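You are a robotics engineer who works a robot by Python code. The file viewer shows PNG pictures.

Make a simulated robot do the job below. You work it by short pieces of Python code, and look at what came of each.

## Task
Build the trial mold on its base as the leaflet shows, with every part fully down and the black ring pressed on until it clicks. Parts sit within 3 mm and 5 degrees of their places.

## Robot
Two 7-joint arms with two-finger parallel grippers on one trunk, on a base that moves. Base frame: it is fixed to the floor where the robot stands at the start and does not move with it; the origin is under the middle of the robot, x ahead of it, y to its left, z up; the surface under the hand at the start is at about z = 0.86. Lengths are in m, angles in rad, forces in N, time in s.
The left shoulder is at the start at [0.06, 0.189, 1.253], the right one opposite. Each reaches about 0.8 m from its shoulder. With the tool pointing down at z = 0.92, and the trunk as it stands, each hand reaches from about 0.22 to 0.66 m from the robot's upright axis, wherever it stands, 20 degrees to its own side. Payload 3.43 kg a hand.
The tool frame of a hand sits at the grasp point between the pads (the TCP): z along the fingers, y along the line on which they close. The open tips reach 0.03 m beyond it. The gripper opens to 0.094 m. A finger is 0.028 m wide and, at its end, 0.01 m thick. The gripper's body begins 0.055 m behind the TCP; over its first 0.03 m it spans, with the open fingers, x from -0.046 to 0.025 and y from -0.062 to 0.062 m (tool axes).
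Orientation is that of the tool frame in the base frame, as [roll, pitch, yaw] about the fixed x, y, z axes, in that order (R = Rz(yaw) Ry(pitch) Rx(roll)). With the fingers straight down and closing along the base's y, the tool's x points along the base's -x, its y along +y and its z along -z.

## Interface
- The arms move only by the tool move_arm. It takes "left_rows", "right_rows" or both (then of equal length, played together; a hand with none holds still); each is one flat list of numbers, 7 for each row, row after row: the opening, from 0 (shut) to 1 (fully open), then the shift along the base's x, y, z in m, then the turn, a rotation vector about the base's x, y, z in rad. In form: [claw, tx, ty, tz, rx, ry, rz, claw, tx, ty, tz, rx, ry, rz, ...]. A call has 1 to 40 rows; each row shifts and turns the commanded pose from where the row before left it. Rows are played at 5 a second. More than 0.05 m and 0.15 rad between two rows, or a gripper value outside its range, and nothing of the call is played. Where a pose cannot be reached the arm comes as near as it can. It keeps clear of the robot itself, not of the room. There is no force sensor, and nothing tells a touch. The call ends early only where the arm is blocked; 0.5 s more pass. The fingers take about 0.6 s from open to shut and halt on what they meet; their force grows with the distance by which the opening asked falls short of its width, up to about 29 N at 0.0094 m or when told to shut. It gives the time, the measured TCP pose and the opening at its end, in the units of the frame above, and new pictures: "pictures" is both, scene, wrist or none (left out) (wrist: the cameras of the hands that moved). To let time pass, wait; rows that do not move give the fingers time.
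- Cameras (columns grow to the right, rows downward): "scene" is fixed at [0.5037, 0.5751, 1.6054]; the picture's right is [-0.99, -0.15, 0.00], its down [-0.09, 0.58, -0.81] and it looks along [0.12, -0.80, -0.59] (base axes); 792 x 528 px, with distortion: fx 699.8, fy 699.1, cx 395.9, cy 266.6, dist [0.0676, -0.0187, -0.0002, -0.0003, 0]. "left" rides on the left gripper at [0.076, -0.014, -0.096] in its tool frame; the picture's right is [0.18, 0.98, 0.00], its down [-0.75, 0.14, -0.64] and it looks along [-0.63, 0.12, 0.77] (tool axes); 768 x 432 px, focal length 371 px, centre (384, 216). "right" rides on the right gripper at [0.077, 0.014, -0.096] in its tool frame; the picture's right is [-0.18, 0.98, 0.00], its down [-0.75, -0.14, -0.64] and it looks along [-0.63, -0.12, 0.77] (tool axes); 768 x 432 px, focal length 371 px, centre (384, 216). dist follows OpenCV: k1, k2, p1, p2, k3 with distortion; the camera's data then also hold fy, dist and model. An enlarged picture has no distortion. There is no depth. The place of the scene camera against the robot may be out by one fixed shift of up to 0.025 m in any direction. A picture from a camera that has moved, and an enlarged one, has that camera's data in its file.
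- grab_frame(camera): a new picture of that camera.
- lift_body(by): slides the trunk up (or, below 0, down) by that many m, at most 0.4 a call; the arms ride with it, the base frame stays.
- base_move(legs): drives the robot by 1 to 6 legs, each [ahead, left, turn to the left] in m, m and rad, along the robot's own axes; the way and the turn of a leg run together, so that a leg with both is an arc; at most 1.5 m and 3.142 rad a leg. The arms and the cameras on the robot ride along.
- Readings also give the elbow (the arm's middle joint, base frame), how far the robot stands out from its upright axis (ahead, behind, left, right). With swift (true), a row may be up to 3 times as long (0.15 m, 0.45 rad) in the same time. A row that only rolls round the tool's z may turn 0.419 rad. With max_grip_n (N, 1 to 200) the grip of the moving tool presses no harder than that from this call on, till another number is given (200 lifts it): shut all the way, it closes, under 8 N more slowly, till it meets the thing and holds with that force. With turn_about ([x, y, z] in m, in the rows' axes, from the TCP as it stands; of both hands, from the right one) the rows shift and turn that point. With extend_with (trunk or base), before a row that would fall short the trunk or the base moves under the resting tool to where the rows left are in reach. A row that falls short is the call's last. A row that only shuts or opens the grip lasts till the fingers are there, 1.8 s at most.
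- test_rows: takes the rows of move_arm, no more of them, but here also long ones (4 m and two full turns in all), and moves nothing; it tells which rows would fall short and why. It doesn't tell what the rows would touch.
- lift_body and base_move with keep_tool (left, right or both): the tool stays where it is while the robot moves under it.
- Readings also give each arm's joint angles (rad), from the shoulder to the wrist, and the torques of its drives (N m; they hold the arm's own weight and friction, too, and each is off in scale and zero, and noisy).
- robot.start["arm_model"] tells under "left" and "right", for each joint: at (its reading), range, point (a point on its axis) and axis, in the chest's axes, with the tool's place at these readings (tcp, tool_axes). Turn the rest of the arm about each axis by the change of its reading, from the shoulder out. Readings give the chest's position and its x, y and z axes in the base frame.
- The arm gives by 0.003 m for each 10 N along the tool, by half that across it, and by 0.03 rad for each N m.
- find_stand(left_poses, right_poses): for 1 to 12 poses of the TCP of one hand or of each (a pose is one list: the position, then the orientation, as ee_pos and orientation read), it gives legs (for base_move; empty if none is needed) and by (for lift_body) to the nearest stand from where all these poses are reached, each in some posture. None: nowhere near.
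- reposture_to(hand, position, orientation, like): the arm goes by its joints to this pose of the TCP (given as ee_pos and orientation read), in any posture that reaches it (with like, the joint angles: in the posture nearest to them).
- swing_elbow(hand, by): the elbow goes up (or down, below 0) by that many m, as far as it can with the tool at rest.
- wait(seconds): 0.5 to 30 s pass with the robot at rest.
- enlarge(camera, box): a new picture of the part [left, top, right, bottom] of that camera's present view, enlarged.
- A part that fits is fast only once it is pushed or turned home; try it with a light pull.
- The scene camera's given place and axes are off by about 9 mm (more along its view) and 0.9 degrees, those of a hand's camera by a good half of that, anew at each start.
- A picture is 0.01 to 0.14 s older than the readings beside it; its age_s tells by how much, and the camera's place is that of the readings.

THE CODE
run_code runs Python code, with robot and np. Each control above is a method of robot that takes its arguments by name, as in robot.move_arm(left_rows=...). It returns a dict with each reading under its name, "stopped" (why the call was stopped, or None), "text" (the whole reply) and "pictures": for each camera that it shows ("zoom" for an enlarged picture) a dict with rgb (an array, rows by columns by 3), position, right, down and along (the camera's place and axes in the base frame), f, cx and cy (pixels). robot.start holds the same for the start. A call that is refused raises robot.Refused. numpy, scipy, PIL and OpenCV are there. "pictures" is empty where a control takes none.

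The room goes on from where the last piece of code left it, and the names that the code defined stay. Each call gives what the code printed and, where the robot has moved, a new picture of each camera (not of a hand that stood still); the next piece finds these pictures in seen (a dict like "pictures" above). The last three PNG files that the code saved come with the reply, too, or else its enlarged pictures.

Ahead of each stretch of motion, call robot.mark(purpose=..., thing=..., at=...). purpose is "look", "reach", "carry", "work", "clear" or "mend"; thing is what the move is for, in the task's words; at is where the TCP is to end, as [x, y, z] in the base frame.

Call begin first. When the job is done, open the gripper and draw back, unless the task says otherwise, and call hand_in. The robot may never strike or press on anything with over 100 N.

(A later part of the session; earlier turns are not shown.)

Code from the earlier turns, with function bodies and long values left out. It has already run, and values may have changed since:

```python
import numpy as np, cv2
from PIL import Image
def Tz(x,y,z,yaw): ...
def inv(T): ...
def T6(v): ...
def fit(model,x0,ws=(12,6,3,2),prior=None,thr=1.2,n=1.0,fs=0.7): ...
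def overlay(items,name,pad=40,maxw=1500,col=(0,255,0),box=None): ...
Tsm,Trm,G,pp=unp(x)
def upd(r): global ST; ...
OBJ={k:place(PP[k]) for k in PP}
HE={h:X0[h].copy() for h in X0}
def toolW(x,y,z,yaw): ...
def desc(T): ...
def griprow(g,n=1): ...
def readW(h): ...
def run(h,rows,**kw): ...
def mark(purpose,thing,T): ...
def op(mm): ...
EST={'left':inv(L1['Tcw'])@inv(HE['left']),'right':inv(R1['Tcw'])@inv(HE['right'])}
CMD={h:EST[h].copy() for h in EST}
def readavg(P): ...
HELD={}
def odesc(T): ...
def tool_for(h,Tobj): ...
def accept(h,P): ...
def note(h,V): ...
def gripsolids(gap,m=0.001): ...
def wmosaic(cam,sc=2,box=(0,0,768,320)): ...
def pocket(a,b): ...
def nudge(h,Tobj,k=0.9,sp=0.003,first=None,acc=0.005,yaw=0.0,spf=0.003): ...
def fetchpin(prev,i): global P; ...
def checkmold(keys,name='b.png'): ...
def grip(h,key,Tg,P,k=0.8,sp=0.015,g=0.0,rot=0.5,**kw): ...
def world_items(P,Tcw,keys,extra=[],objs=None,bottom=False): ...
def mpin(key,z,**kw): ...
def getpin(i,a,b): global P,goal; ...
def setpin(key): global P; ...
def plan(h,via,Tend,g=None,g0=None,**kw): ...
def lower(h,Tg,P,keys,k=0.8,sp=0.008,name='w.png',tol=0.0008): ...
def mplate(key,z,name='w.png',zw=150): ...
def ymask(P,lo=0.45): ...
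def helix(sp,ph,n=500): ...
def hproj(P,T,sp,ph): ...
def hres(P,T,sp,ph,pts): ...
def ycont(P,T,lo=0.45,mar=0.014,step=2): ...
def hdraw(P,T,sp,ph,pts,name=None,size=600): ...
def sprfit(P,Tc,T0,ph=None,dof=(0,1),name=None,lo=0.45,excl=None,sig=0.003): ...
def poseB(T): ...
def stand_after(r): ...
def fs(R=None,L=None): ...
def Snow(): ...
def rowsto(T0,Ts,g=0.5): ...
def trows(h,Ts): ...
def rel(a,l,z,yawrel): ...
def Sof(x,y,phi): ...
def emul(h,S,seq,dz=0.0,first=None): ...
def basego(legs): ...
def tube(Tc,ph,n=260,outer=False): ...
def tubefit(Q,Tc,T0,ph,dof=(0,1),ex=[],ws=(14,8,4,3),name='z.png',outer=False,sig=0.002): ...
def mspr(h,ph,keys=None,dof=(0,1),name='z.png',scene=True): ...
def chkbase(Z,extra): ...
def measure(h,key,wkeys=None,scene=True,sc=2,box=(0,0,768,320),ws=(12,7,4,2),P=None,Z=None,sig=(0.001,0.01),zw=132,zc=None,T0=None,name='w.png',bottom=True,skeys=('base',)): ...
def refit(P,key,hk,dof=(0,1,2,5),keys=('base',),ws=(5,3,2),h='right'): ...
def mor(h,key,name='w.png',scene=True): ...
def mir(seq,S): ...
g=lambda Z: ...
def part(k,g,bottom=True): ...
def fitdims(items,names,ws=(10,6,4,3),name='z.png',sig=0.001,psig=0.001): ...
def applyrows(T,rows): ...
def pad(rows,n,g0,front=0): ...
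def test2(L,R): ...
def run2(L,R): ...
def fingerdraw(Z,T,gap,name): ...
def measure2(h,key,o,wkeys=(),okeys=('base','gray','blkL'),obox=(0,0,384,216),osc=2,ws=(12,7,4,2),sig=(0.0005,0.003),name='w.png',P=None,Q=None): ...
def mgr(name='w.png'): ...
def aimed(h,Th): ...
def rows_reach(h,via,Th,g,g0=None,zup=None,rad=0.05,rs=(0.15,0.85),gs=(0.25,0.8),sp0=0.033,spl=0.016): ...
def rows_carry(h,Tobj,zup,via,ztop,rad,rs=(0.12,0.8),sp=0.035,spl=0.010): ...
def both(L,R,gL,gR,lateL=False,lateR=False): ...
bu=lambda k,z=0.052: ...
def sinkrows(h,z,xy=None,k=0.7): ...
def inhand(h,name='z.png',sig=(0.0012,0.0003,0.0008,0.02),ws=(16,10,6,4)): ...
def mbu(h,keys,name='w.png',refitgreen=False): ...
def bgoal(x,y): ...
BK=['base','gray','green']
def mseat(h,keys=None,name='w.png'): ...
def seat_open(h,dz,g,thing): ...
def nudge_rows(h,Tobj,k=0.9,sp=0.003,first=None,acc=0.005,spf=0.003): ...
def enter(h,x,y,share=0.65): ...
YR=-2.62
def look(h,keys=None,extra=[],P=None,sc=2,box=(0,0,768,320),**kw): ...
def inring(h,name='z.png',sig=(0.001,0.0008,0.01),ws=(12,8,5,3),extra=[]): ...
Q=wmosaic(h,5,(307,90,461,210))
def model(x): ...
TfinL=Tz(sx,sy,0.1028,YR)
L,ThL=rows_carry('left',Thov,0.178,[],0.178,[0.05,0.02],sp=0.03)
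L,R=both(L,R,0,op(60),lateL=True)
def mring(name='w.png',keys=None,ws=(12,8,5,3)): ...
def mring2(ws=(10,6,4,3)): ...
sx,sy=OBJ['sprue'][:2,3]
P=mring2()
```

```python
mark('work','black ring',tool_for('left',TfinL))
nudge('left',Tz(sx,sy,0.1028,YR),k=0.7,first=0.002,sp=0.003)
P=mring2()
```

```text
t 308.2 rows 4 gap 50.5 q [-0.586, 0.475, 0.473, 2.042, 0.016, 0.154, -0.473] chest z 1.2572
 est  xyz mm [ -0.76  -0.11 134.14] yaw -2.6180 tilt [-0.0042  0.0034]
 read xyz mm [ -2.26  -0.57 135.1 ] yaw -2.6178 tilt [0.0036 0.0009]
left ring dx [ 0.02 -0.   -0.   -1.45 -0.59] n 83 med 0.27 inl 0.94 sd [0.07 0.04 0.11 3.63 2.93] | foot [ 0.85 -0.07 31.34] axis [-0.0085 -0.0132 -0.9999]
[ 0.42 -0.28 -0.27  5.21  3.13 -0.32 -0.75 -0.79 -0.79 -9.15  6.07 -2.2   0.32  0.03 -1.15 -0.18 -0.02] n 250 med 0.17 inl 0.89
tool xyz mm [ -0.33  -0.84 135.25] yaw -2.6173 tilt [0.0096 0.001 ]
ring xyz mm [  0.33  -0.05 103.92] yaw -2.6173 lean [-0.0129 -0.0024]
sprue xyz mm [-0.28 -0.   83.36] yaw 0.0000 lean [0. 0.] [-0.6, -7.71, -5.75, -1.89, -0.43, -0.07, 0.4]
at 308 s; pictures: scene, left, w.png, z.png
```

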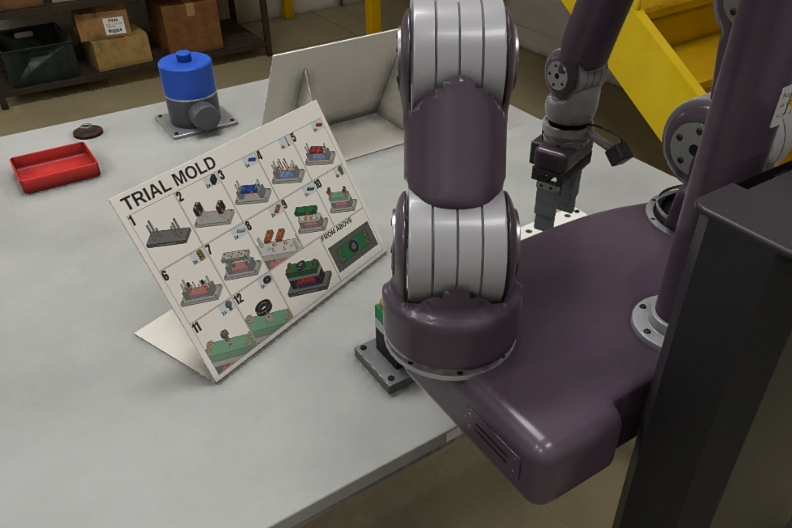

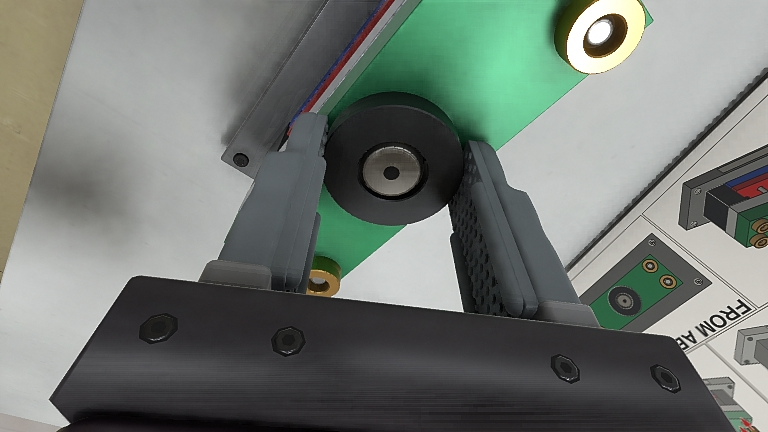

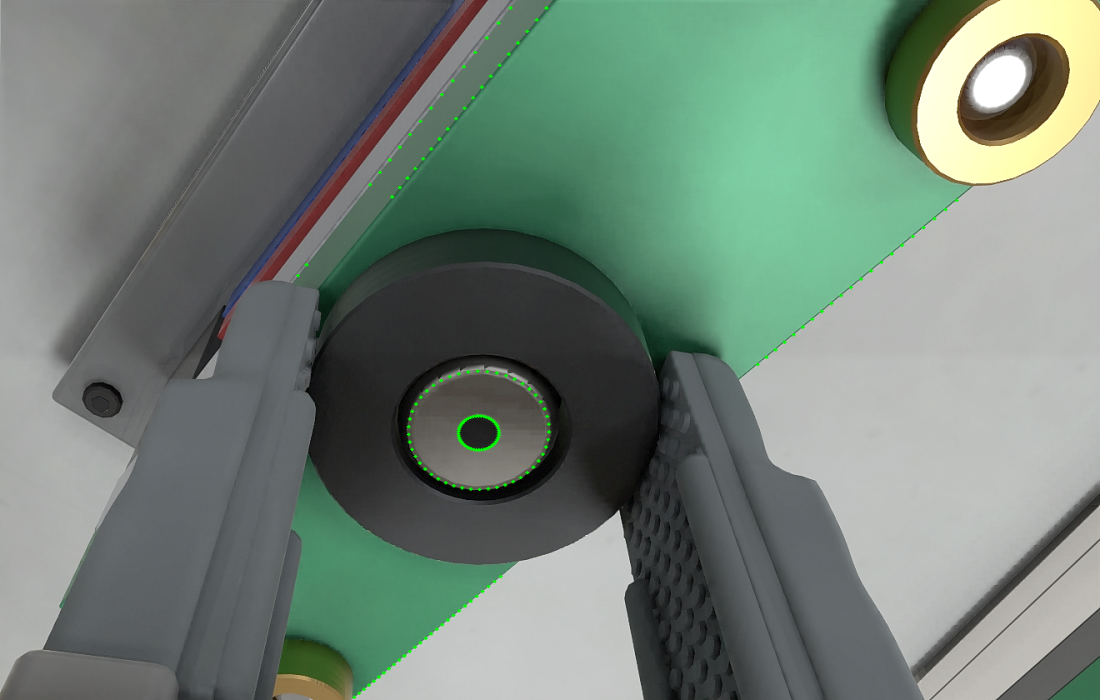

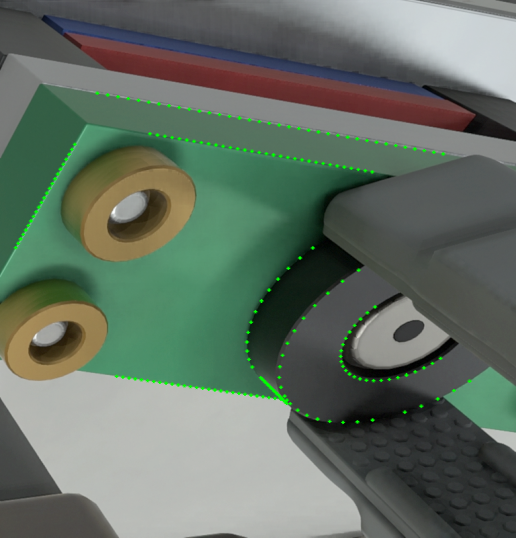

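```python
h='left'; c0=CMD[h].copy(); r0=readW(h).copy()
Te=EST[h].copy(); Te[2,3]-=0.007
run(h,plan(h,[],Te,speeds=[0.002],acc=0.002))
print('moved',((readW(h)-r0)[:3,3]*1000).round(1),ST['left_joint torques'])
P=mring2()
```

```text
t 309.3 rows 4 gap 50.5 q [-0.586, 0.478, 0.475, 2.04, -0.01, 0.148, -0.447] chest z 1.2561
 est  xyz mm [ -0.33  -0.84 128.25] yaw -2.6173 tilt [0.0096 0.001 ]
 read xyz mm [ -2.41  -0.44 134.6 ] yaw -2.6168 tilt [-0.0014 -0.0008]
moved [-0.1  0.1 -0.5] [-0.49, -2.4, -1.64, -0.17, 0.35, 0.04, -0.07]
left ring dx [  0.05  -0.04   0.3  -10.23  -2.06] n 82 med 0.21 inl 0.93 sd [0.08 0.04 0.11 3.63 2.91] | foot [ 0.8  -0.11 31.04] axis [-0.0064 -0.0029 -1.    ]
[ 0.44  0.76 -0.32  7.    4.05 -0.45 -1.14 -1.85 -0.48 -8.28  8.1  -4.71  0.22 -0.07  0.19 -0.2  -0.15] n 250 med 0.17 inl 0.89
tool xyz mm [ -0.26  -0.99 134.79] yaw -2.6156 tilt [ 0.0063 -0.0005]
ring xyz mm [  0.4   -0.3  103.75] yaw -2.6156 lean [-0.0076 -0.007 ]
sprue xyz mm [-0.3  -0.13 83.36] yaw 0.0000 lean [0. 0.] [-0.49, -2.4, -1.64, -0.17, 0.35, 0.04, -0.07]
at 309 s; pictures: scene, w.png, z.png
```

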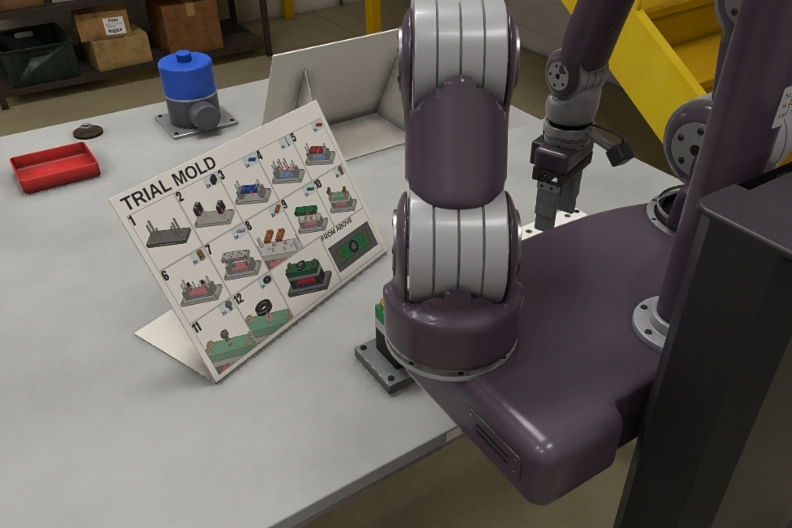

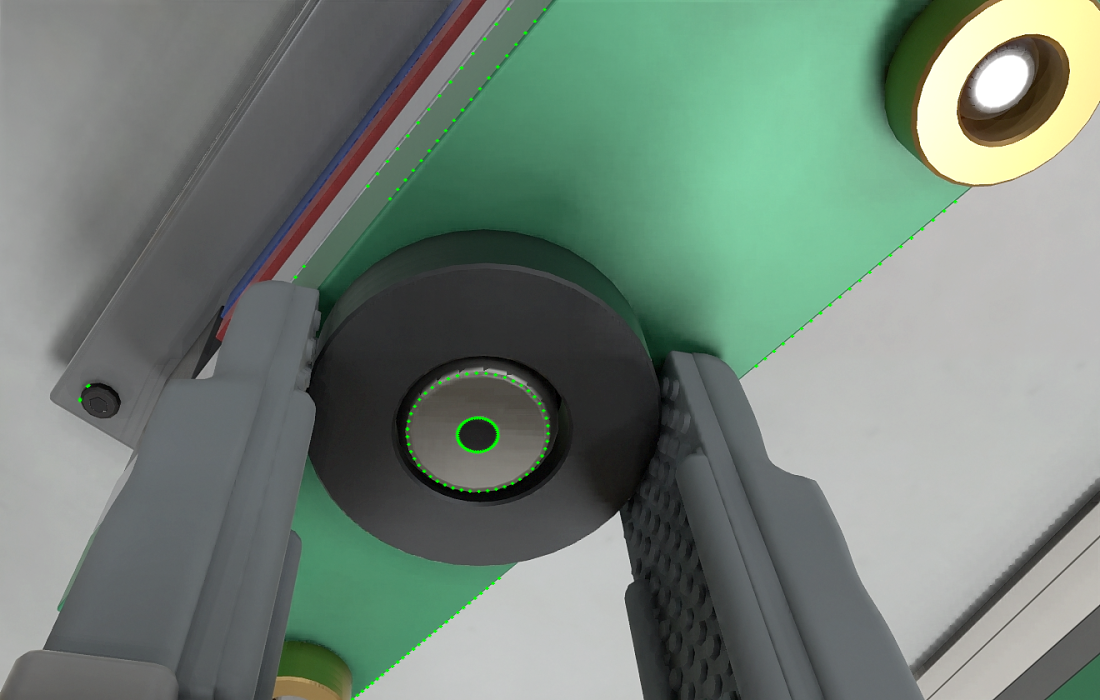

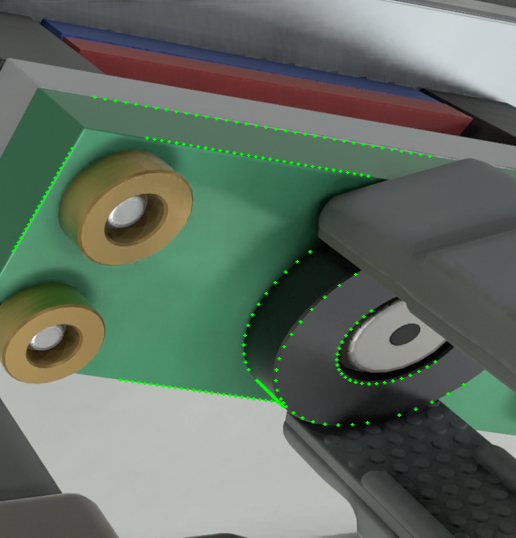

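```python
r0=readW(h).copy()
Te=EST[h].copy(); Te[2,3]-=0.006
run(h,plan(h,[],Te,speeds=[0.002],acc=0.002))
print('moved',((readW(h)-r0)[:3,3]*1000).round(1),ST['left_joint torques'], 'cmd dz',((CMD[h]-c0)[:3,3]*1000).round(1))
P=mring2()
```

```text
t 310.1 rows 3 gap 50.5 q [-0.585, 0.482, 0.476, 2.035, 0.003, 0.147, -0.463] chest z 1.2568
 est  xyz mm [ -0.26  -0.99 128.79] yaw -2.6156 tilt [ 0.0063 -0.0005]
 read xyz mm [ -1.99  -0.27 132.4 ] yaw -2.6168 tilt [-0.0019  0.0001]
moved [ 0.4  0.2 -2.2] [-0.91, 2.03, 1.45, 0.02, 0.32, -0.21, 0.01] cmd dz [  0.   0. -13.]
left ring dx [-0.03 -0.01  0.91 -3.16  0.88] n 81 med 0.19 inl 0.91 sd [0.08 0.05 0.11 3.58 2.88] | foot [ 0.83 -0.12 30.13] axis [-0.0073  0.0002 -1.    ]
[ 0.36 -0.01 -1.65  7.27  3.9  -0.53 -0.93 -1.96 -1.43 -7.55  8.62 -4.6   0.21 -0.08 -0.12 -0.18 -0.12] n 247 med 0.19 inl 0.91
tool xyz mm [ -0.3   -1.03 133.8 ] yaw -2.6164 tilt [0.0061 0.0014]
ring xyz mm [  0.32  -0.33 103.67] yaw -2.6164 lean [-0.0048 -0.01  ]
sprue xyz mm [-0.29 -0.11 83.36] yaw 0.0000 lean [0. 0.] [-0.91, 2.03, 1.45, 0.02, 0.32, -0.21, 0.01]
at 310 s; pictures: scene, w.png, z.png
```

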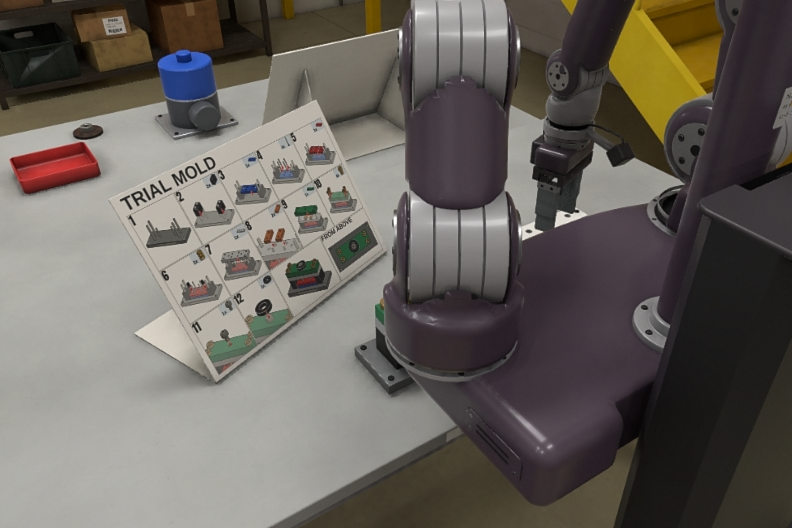

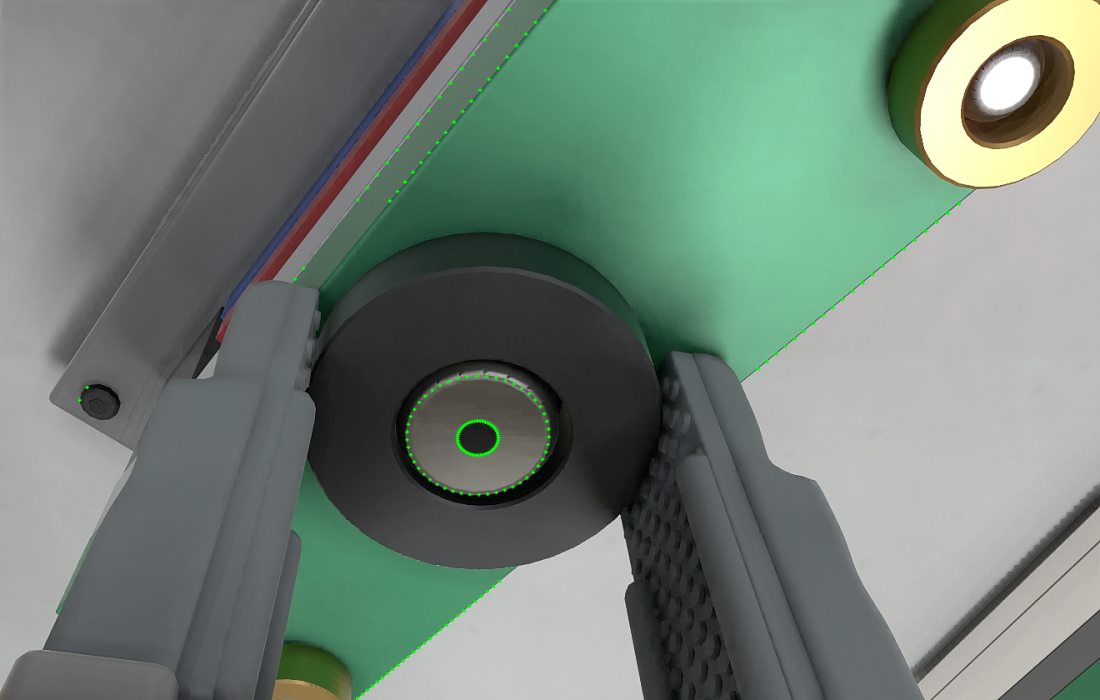

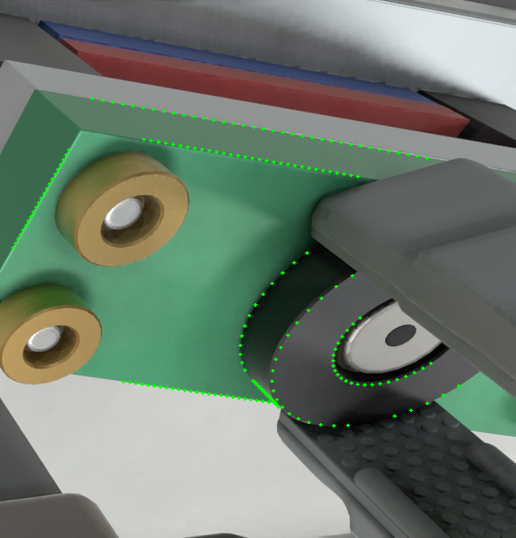

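```python
r0=readW(h).copy(); Ppress=P
Te=EST[h].copy(); Te[2,3]+=0.019
mark('work','black ring',toolW(sx,sy,0.137,YR))
run(h,plan(h,[],Te,speeds=[0.004],acc=0.003),max_grip_n=8)
print('moved',((readW(h)-r0)[:3,3]*1000).round(1),ST['left_joint torques'], 'cmd dz',((CMD[h]-c0)[:3,3]*1000).round(1))
Ho,im=inring('left','a.png',sig=(0.001,0.005,0.02),ws=(30,20,12,8,5)); HELD['left']=('ring',Ho)
P=mring2()
```

```text
t 311.7 rows 6 gap 50.8 q [-0.586, 0.457, 0.473, 2.053, 0.0, 0.155, -0.459] chest z 1.2563
 est  xyz mm [ -0.3   -1.03 152.8 ] yaw -2.6164 tilt [0.0061 0.0014]
 read xyz mm [ -0.74   0.09 139.2 ] yaw -2.6168 tilt [-0.0019  0.0001]
moved [1.3 0.4 6.8] [0.27, -8.24, -6.78, -2.56, 0.09, 0.09, 0.0] cmd dz [0. 0. 6.]
left ring dx [-0.09 -0.05  0.16 -0.98  0.94] n 87 med 0.26 inl 0.78 sd [0.08 0.04 0.11 3.67 2.74] | foot [ 0.92 -0.17 29.97] axis [-0.0082  0.0012 -1.    ]
left ring dx [ 0.02  0.   -0.02  1.62 -0.45] n 84 med 0.22 inl 0.89 sd [0.08 0.05 0.11 3.52 2.86] | foot [ 0.9  -0.17 29.99] axis [-0.0078 -0.0004 -1.    ]
[-0.98 -0.13 -0.58  5.1   1.33  1.09 -0.88 -2.08 -0.54 -5.57  6.43 -1.8   0.34  0.21 -0.37 -0.15 -0.09] n 246 med 0.14 inl 0.93
tool xyz mm [ -0.37  -0.55 139.69] yaw -2.6177 tilt [0.0031 0.0019]
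ring xyz mm [  0.27   0.14 109.7 ] yaw -2.6177 lean [-0.005  -0.0067]
sprue xyz mm [-0.26 -0.08 83.36] yaw 0.0000 lean [0. 0.] [0.27, -8.24, -6.78, -2.56, 0.09, 0.09, 0.0]
at 312 s; pictures: scene, left, a.png, w.png, z.png
```

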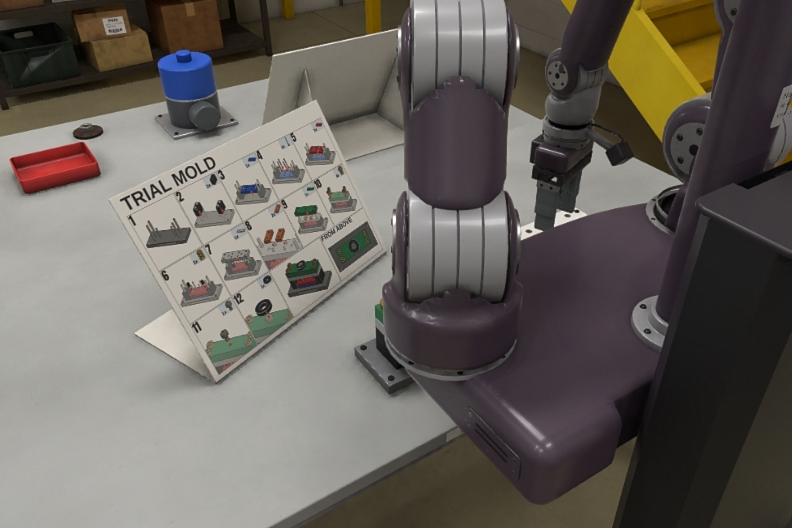

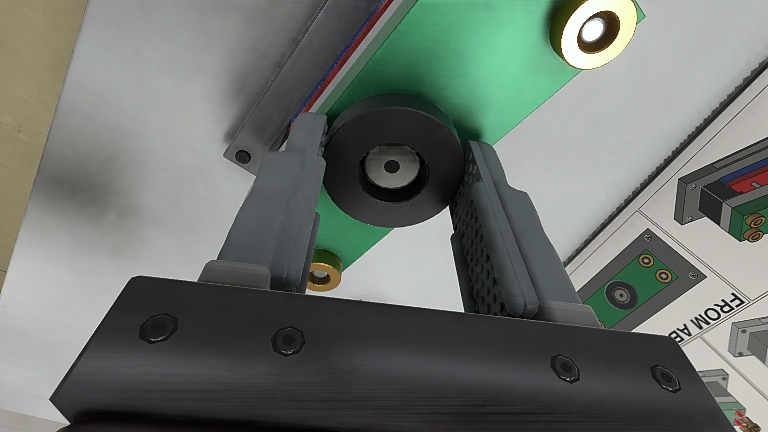

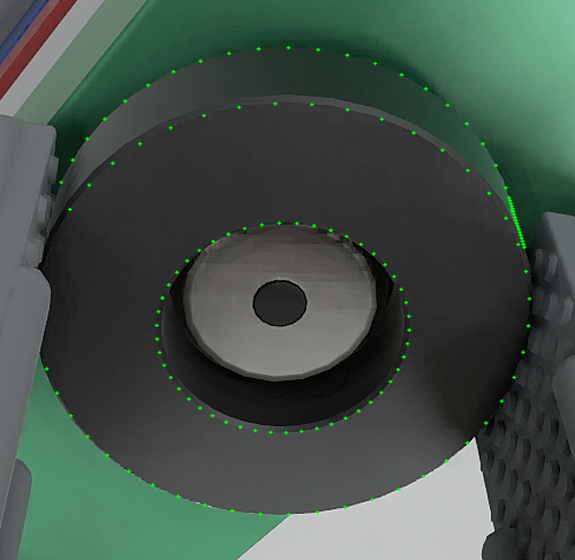

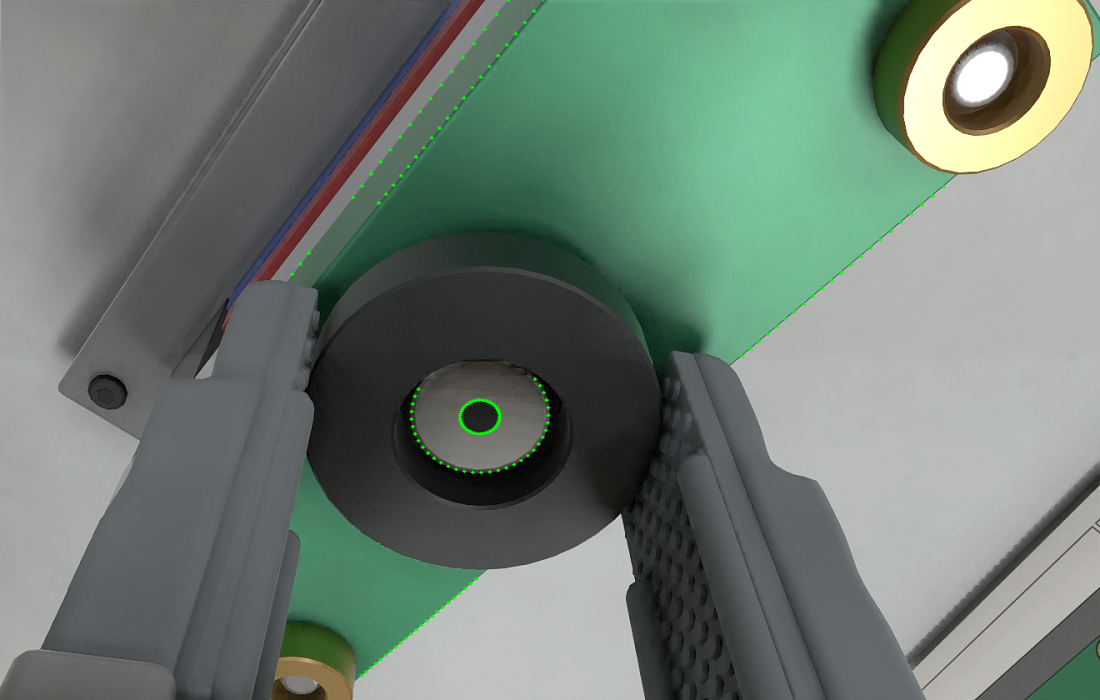

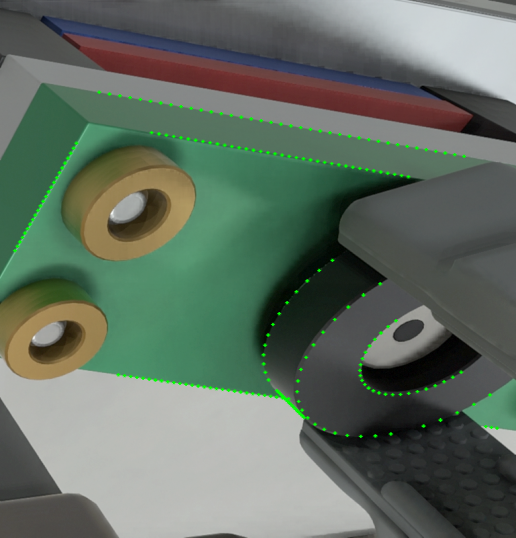

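```python
Te=EST[h].copy(); Te[2,3]+=0.016
mark('mend','black ring',tool_for('left',TfinL))
run(h,plan(h,[],Te,speeds=[0.006],acc=0.004),max_grip_n=200)
P=mring2()
Q=wmosaic('right',6,(660,130,768,220)); Image.fromarray(Q['rgb']).save('a.png')
```

```text
t 312.7 rows 4 gap 50.4 q [-0.59, 0.415, 0.45, 2.072, 0.0, 0.201, -0.456] chest z 1.2562
 est  xyz mm [ -0.37  -0.55 155.69] yaw -2.6177 tilt [0.0031 0.0019]
 read xyz mm [ -2.31   0.27 154.4 ] yaw -2.6168 tilt [-0.001   0.0006]
left ring dx [ 0.09 -0.01 -0.11 -0.74 -2.16] n 84 med 0.28 inl 0.86 sd [0.08 0.05 0.11 3.66 2.92] | foot [ 0.81 -0.17 30.11] axis [-0.0056  0.0003 -1.    ]
[ 0.62  0.25 -0.7   2.71  0.36  1.35  0.97 -1.41 -1.03  1.3  -2.75  0.01  0.11  0.44 -0.6  -0.03 -0.13] n 223 med 0.20 inl 0.95
tool xyz mm [ -1.27  -0.56 155.11] yaw -2.6192 tilt [0.0007 0.0024]
ring xyz mm [ -0.72   0.01 124.99] yaw -2.6192 lean [-0.0023 -0.0038]
sprue xyz mm [-0.14 -0.11 83.36] yaw 0.0000 lean [0. 0.] [0.01, -8.15, -6.6, -2.41, 0.12, 0.08, -0.02]
Traceback (most recent call last):
  File "code176", line 5, in <module>
    Q=wmosaic('right',6,(660,130,768,220)); Image.fromarray(Q['rgb']).save('a.png')
  File "code47", line 10, in wmosaic
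    p=robot.enlarge(camera=cam,box=[float(xa),float(ya),float(xa+w),float(ya+h)])['pictures']['zoom']
      ~~~~~~~~~~~~~^^^^^^^^^^^^^^^^^^^^^^^^^^^^^^^^^^^^^^^^^^^^^^^^^^^^^^^^^^^^^^
Refused: 788.0 is not a number from 0 to 768
at 313 s; pictures: scene, left, w.png, z.png
```

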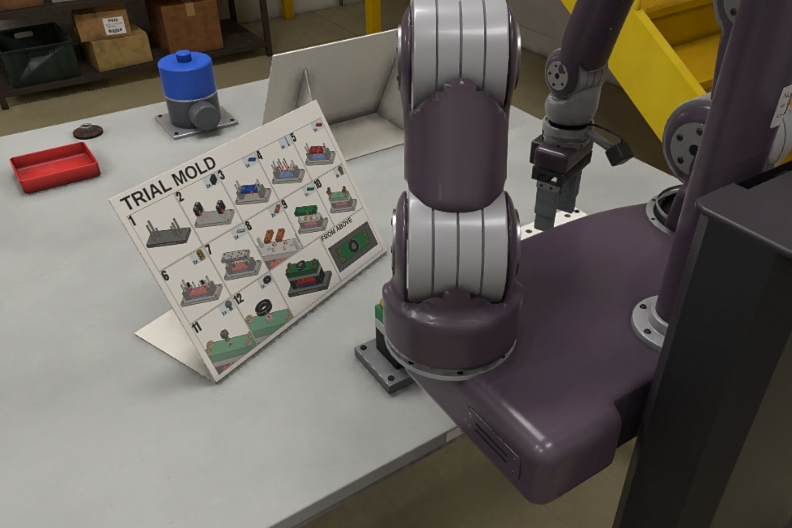

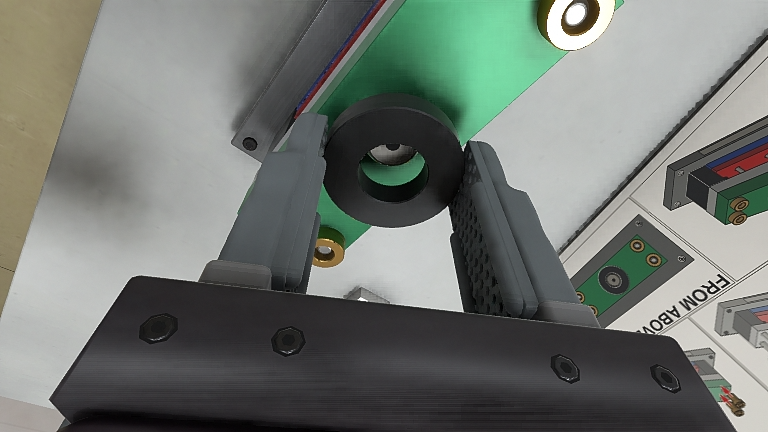

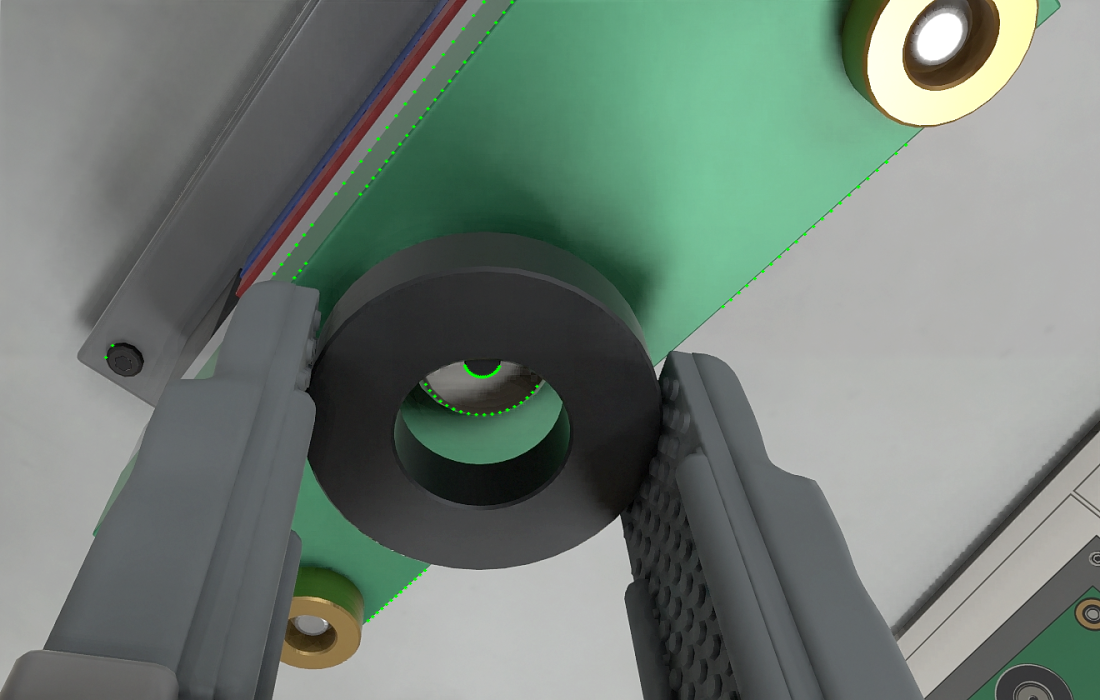

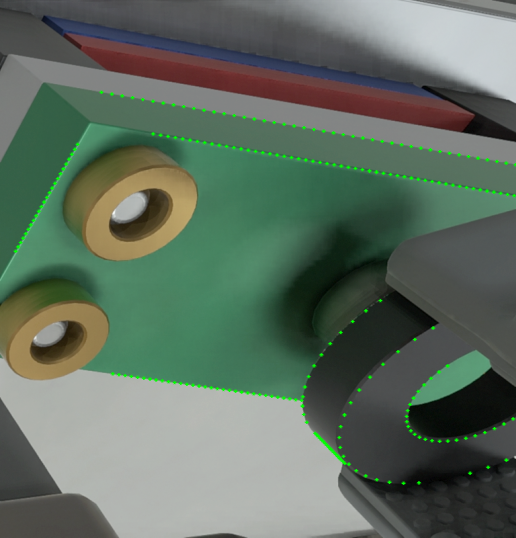

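```python
nudge('left',Tz(sx,sy,0.1042,YR),k=0.7,first=0.005,sp=0.005,spf=0.005)
P=mring2()
```

```text
t 314.1 rows 5 gap 50.4 q [-0.585, 0.469, 0.482, 2.044, 0.0, 0.145, -0.459] chest z 1.2563
 est  xyz mm [ -0.83  -0.56 134.31] yaw -2.6192 tilt [0.0007 0.0024]
 read xyz mm [ -0.39   0.18 134.7 ] yaw -2.6168 tilt [-0.001   0.0006]
left ring dx [-0.07  0.01  0.09  0.58  2.03] n 82 med 0.20 inl 0.91 sd [0.08 0.05 0.11 3.52 2.88] | foot [ 0.88 -0.16 30.02] axis [-0.0077 -0.0003 -1.    ]
[-0.47  0.18  0.11  6.11  3.11  0.85 -0.62 -2.07 -0.15 -7.05  5.37 -2.41  0.3   0.45 -0.67 -0.14 -0.24] n 252 med 0.18 inl 0.90
tool xyz mm [  0.09  -0.53 134.86] yaw -2.6177 tilt [0.0057 0.0008]
ring xyz mm [  0.75   0.23 104.84] yaw -2.6177 lean [-0.0059 -0.0093]
sprue xyz mm [-0.25 -0.22 83.36] yaw 0.0000 lean [0. 0.] [-0.01, -8.53, -6.06, -2.0, 0.17, -0.05, -0.07]
at 314 s; pictures: scene, left, w.png, z.png
```

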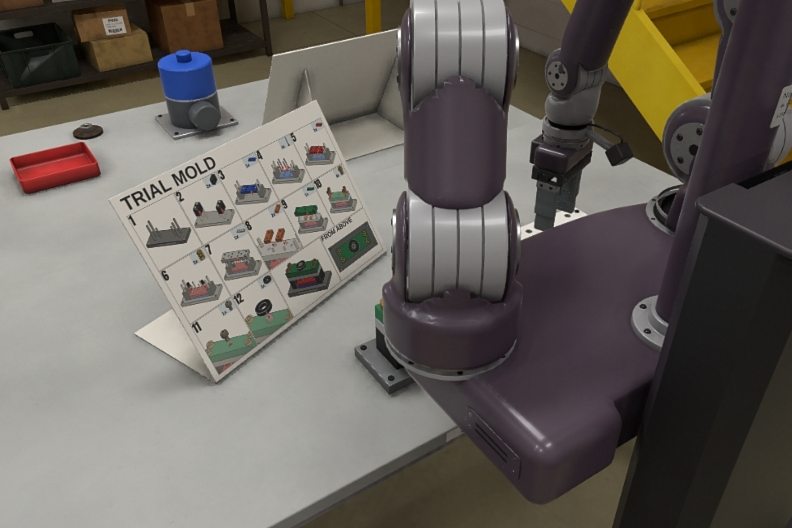

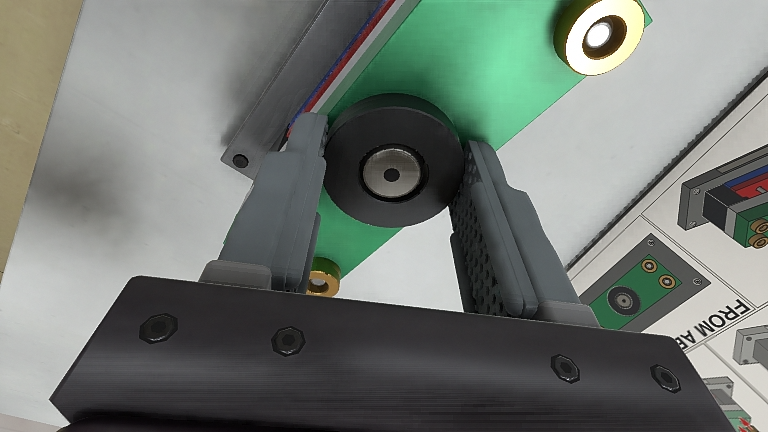

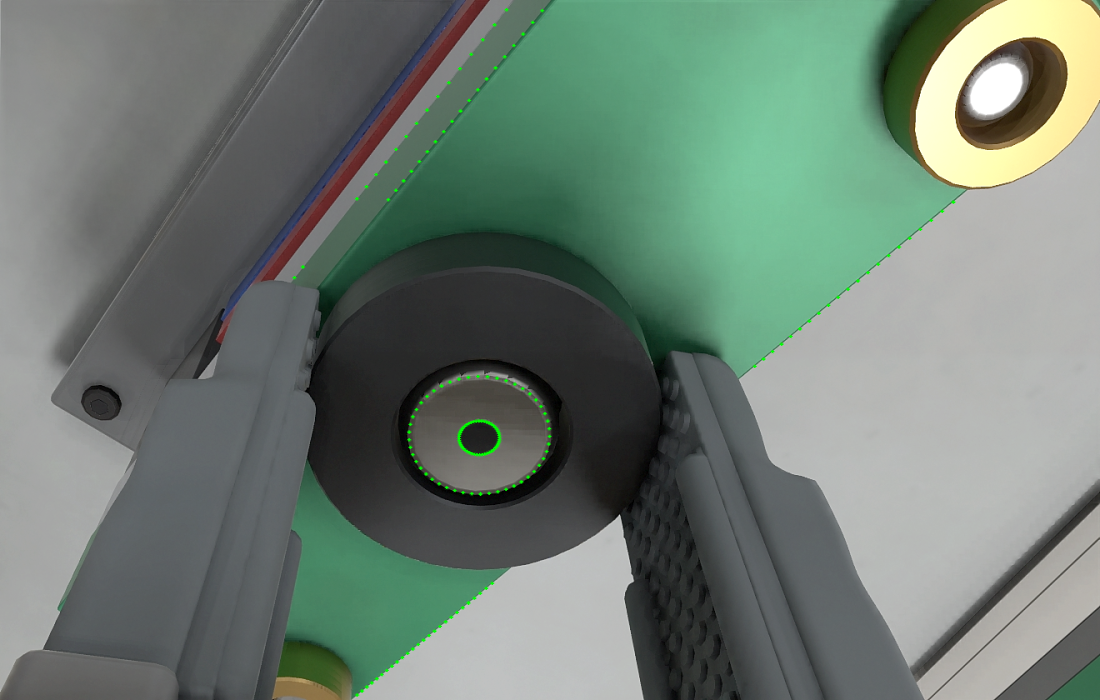

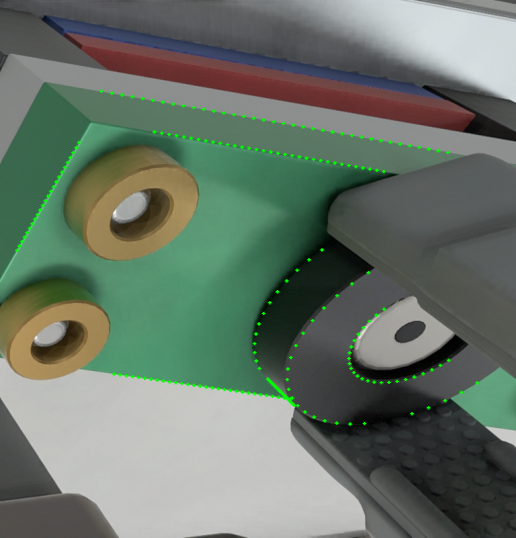

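```python
mark('work','black ring',toolW(sx,sy,0.145,YR))
run('left',griprow(op(62)))
RING=Tz(0.0005,0.0001,0.1037,YR)
def mring3(ws=(10,6,4,3),R0=None,quiet=False,store=None):
    global RING
    h='left'; P=wmosaic(h,4,(220,0,640,260)); gs=gripsolids(P['gap'],0.0005)
    Q=wmosaic('right',5,(576,60,768,260)); V0=readavg(P); VR=readavg(Q); R0=RING if R0 is None else R0
    rs=[('b',(-0.027,-0.027,0),(0.027,0.027,0.0119),[(0,0,0.0126)])]
    H=G['zH']; prs=[('c',0,0,H,G['zi'],'all'),('c',0,0,H,G['zt'],'all')]
    gH=G['gH']; prg=[('s',(-.088,-.029,gH),(.088,-.029,gH),90),('s',(-.088,.029,gH),(.088,.029,gH),90),('s',(-.088,-.029,gH),(-.088,.029,gH),30),('s',(.088,-.029,gH),(.088,.029,gH),30),('s',(-.088,.029,0),(.088,.029,0),40)]
    bus=[(OBJ[k],('y',0,0,0.0125,0.0195,0.031)) for k in OBJ if k[:2]=='bu']
    prr,sor=part('ring',G); gr=gripsolids(Q['gap'],0.001)
    def model(x):
        T=V0@T6(x[:6]); C=inv(T@HE[h]); Tg=OBJ['green']@T6(np.r_[x[12:14],0,0,0,x[14]]); Sp=OBJ['sprue']@T6(np.r_[x[15:18],0,0,0]); TRr=VR@T6(x[6:12]); CR=inv(TRr@HE['right']); Rg=R0@T6(np.r_[x[18:23],0])
        so=[(T,s) for s in gs]+bus; sr=[(Rg,s) for s in sor]; sb=[(Rg,s) for s in rs]; g2=[(TRr,s) for s in gr]
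        f=lambda C,l:[(C@A,s) for A,s in l]
        return [(P,C@Tg,prg,f(C,so+sr)),(P,C@Sp,prs,f(C,so+sb)),(P,C@Rg,prr,f(C,so+sr)),
                (Q,CR@Tg,prg,f(CR,so+sr+g2)),(Q,CR@Rg,prr,f(CR,so+sr+g2)),(Q,CR@Sp,prs,f(CR,so+sb+g2))]
    sg=np.r_[[.002]*3,[.004]*3,[.003]*3,[.005]*3,.0004,.0004,.003,.0005,.0005,.001,.001,.001,.003,.02,.02]
    x,info=fit(model,np.zeros(23),ws=ws,prior=lambda x:x/sg*0.7); print((x*1000).round(2),'n',info['n'],'med %.2f inl %.2f'%(info['med'],info['inl']),'sd z',(info['sd'][[17,20]]*1000).round(2))
    m=model(x); overlay(m[:3],'w.png',box=(0,0,1680,1040),maxw=1100); overlay(m[3:],'z.png',box=(0,0,960,1000),maxw=800)
    V=V0@T6(x[:6]); Sp=OBJ['sprue']@T6(np.r_[x[15:18],0,0,0]); RING=R0@T6(np.r_[x[18:23],0]); P['V']=V; EST[h]=V.copy(); P['Sp']=Sp; P['Q']=Q; P['ring']=RING.copy()
    print('tool',desc(V)); print('ring',odesc(RING)); print('sprue',odesc(Sp),'ring top - sprue top %.2f'%((RING[2,3]+G['iH']-Sp[2,3]-H)*1000),ST['left_joint torques']); return P
HELD.pop('left',None)
Prest=mring3(ws=(14,8,5,3))
```

```text
t 314.7 rows 1 gap 62.5 q [-0.585, 0.471, 0.482, 2.042, 0.0, 0.147, -0.461] chest z 1.2562
 est  xyz mm [  0.09  -0.53 134.86] yaw -2.6177 tilt [0.0057 0.0008]
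 read xyz mm [ -0.38   0.04 134.3 ] yaw -2.6168 tilt [-0.0005 -0.0003]
[-0.96  0.03 -0.05  6.52  0.25  1.86 -0.99 -1.99 -0.67 -4.25  7.17 -1.85  0.38  0.15  0.05 -0.42 -0.17  0.75  0.28 -0.2   1.34 -5.69  5.28] n 459 med 0.20 inl 0.91 sd z [0.09 0.09]
tool xyz mm [ -0.41  -0.78 134.69] yaw -2.6187 tilt [0.0053 0.0029]
ring xyz mm [  0.16   0.13 105.04] yaw -2.6200 lean [-0.0017 -0.0076]
sprue xyz mm [-0.52 -0.15 84.11] yaw 0.0000 lean [0. 0.] ring top - sprue top 1.16 [0.12, -9.07, -6.32, -1.77, 0.12, 0.08, 0.06]
at 315 s; pictures: scene, left, w.png, z.png
```

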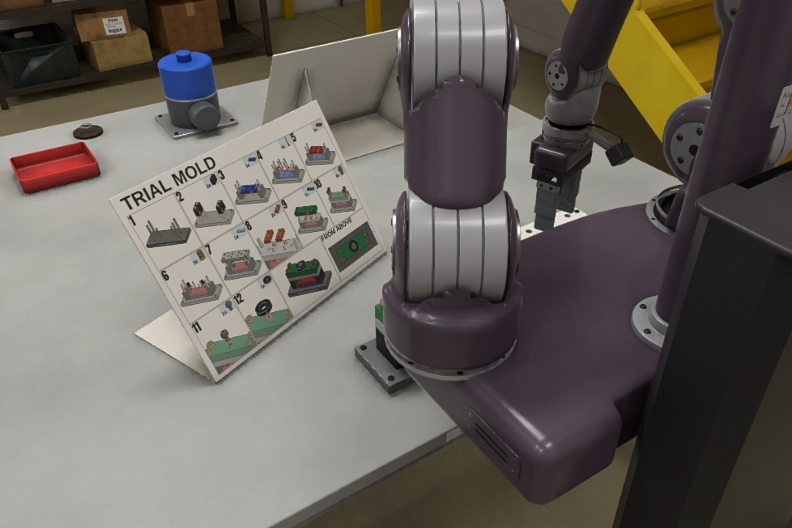

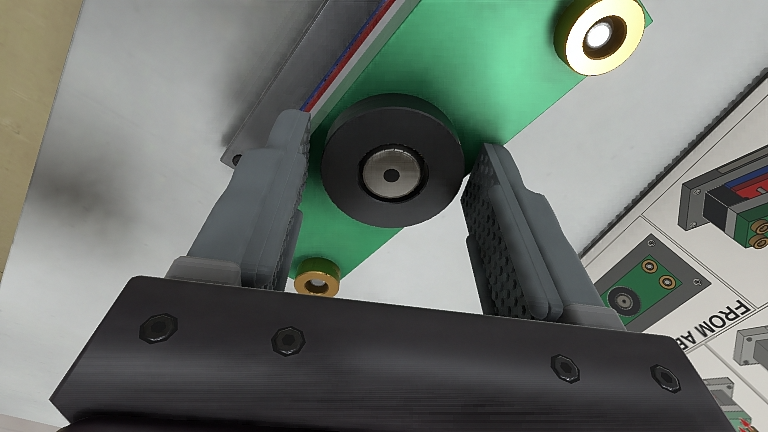

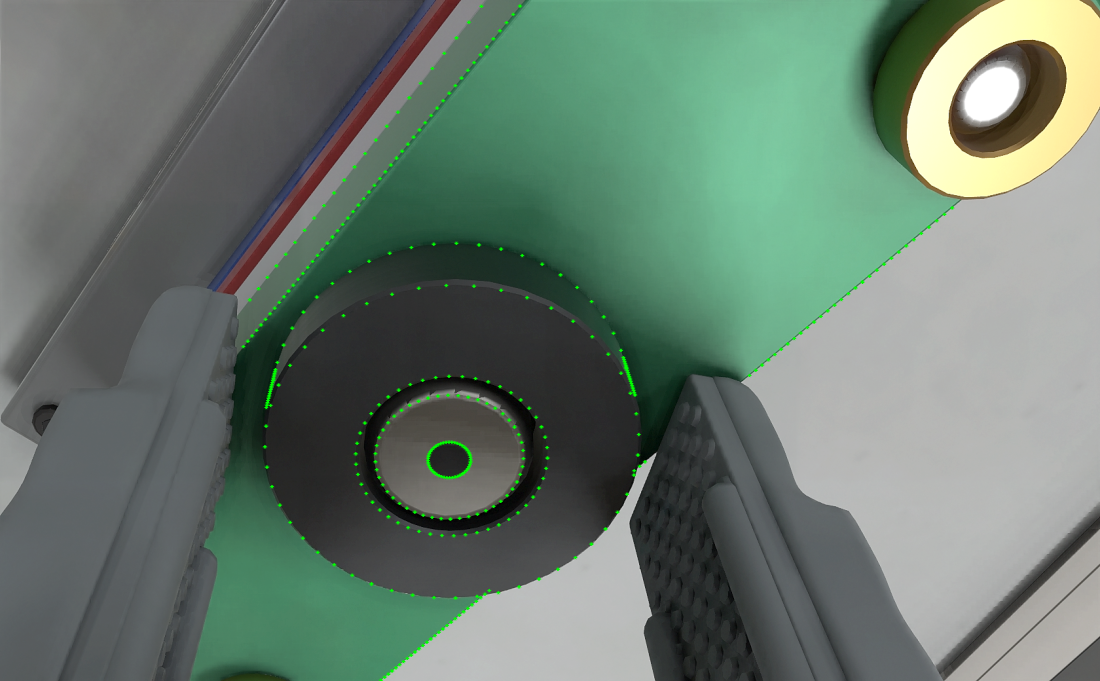

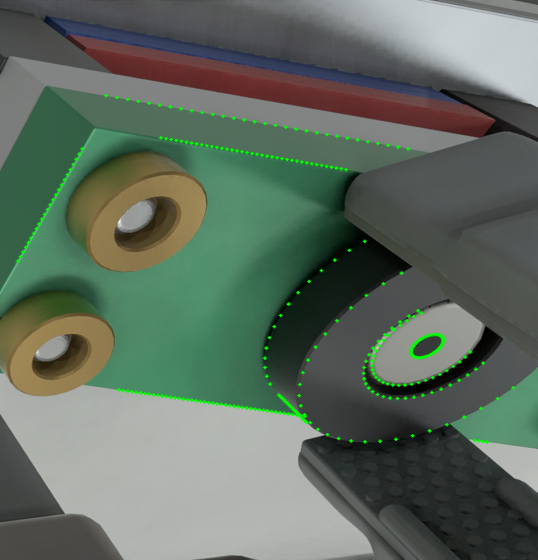

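```python
h='left'
Tu=EST[h].copy(); Tu[2,3]=0.1515; Tu[:2,3]=[0.0,-0.0002]
Td=Tu.copy(); Td[2,3]=0.1425
r1=plan(h,[],Tu,speeds=[0.009],acc=0.008); r2=griprow(op(30)); r3=plan(h,[],Td,g=op(30),g0=op(30),T0=Tu,speeds=[0.003],acc=0.003)
rows=np.vstack([r1,r2,r3]); print(rows.round(4))
```

```text
[[ 0.6589 -0.      0.0002  0.0046  0.      0.      0.    ]
 [ 0.6589 -0.      0.0003  0.0076  0.      0.      0.    ]
 [ 0.6589 -0.      0.0002  0.0046  0.      0.      0.    ]
 [ 0.3188  0.      0.      0.      0.      0.      0.    ]
 [ 0.3188  0.      0.     -0.0022  0.      0.      0.    ]
 [ 0.3188  0.      0.     -0.0023  0.      0.      0.    ]
 [ 0.3188  0.      0.     -0.0023  0.      0.      0.    ]
 [ 0.3188  0.      0.     -0.0022  0.      0.      0.    ]]
at 315 s; pictures: none, as the robot has not moved
```

```python
run(h,r1)
assert readW(h)[2,3]>0.1490
run(h,np.vstack([r2,r3]))
cP=CMD[h].copy()
P1=mring3(ws=(14,8,5,3))
```

```text
t 315.8 rows 3 gap 62.5 q [-0.588, 0.419, 0.459, 2.07, 0.0, 0.192, -0.457] chest z 1.2562
 est  xyz mm [  0.   -0.2 151.5] yaw -2.6187 tilt [0.0053 0.0029]
 read xyz mm [ -0.71   0.73 152.4 ] yaw -2.6168 tilt [-0.001   0.0006]
t 317.2 rows 5 gap 30.1 q [-0.588, 0.442, 0.468, 2.056, -0.002, 0.176, -0.456] chest z 1.2565
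 est  xyz mm [  0.   -0.2 142.5] yaw -2.6187 tilt [0.0053 0.0029]
 read xyz mm [ -1.08   1.06 146.2 ] yaw -2.6168 tilt [-0.0005 -0.0003]
[-0.9   0.31 -0.07  4.86  0.35  1.37  0.3  -1.93 -0.29 -1.99 -3.66 -1.33  0.09  0.16  0.17 -0.08 -0.16  0.63  0.03  0.2  -1.42  7.42  0.46] n 453 med 0.18 inl 0.92 sd z [0.12 0.13]
tool xyz mm [ -0.83  -0.11 145.75] yaw -2.6186 tilt [0.0032 0.0021]
ring xyz mm [  0.24  -0.05 103.63] yaw -2.6200 lean [-0.0058 -0.0014]
sprue xyz mm [-0.18 -0.14 83.99] yaw 0.0000 lean [0. 0.] ring top - sprue top -0.13 [-0.21, -4.34, -3.89, -1.72, 0.16, -0.28, -0.02]
at 317 s; pictures: scene, left, w.png, z.png
```

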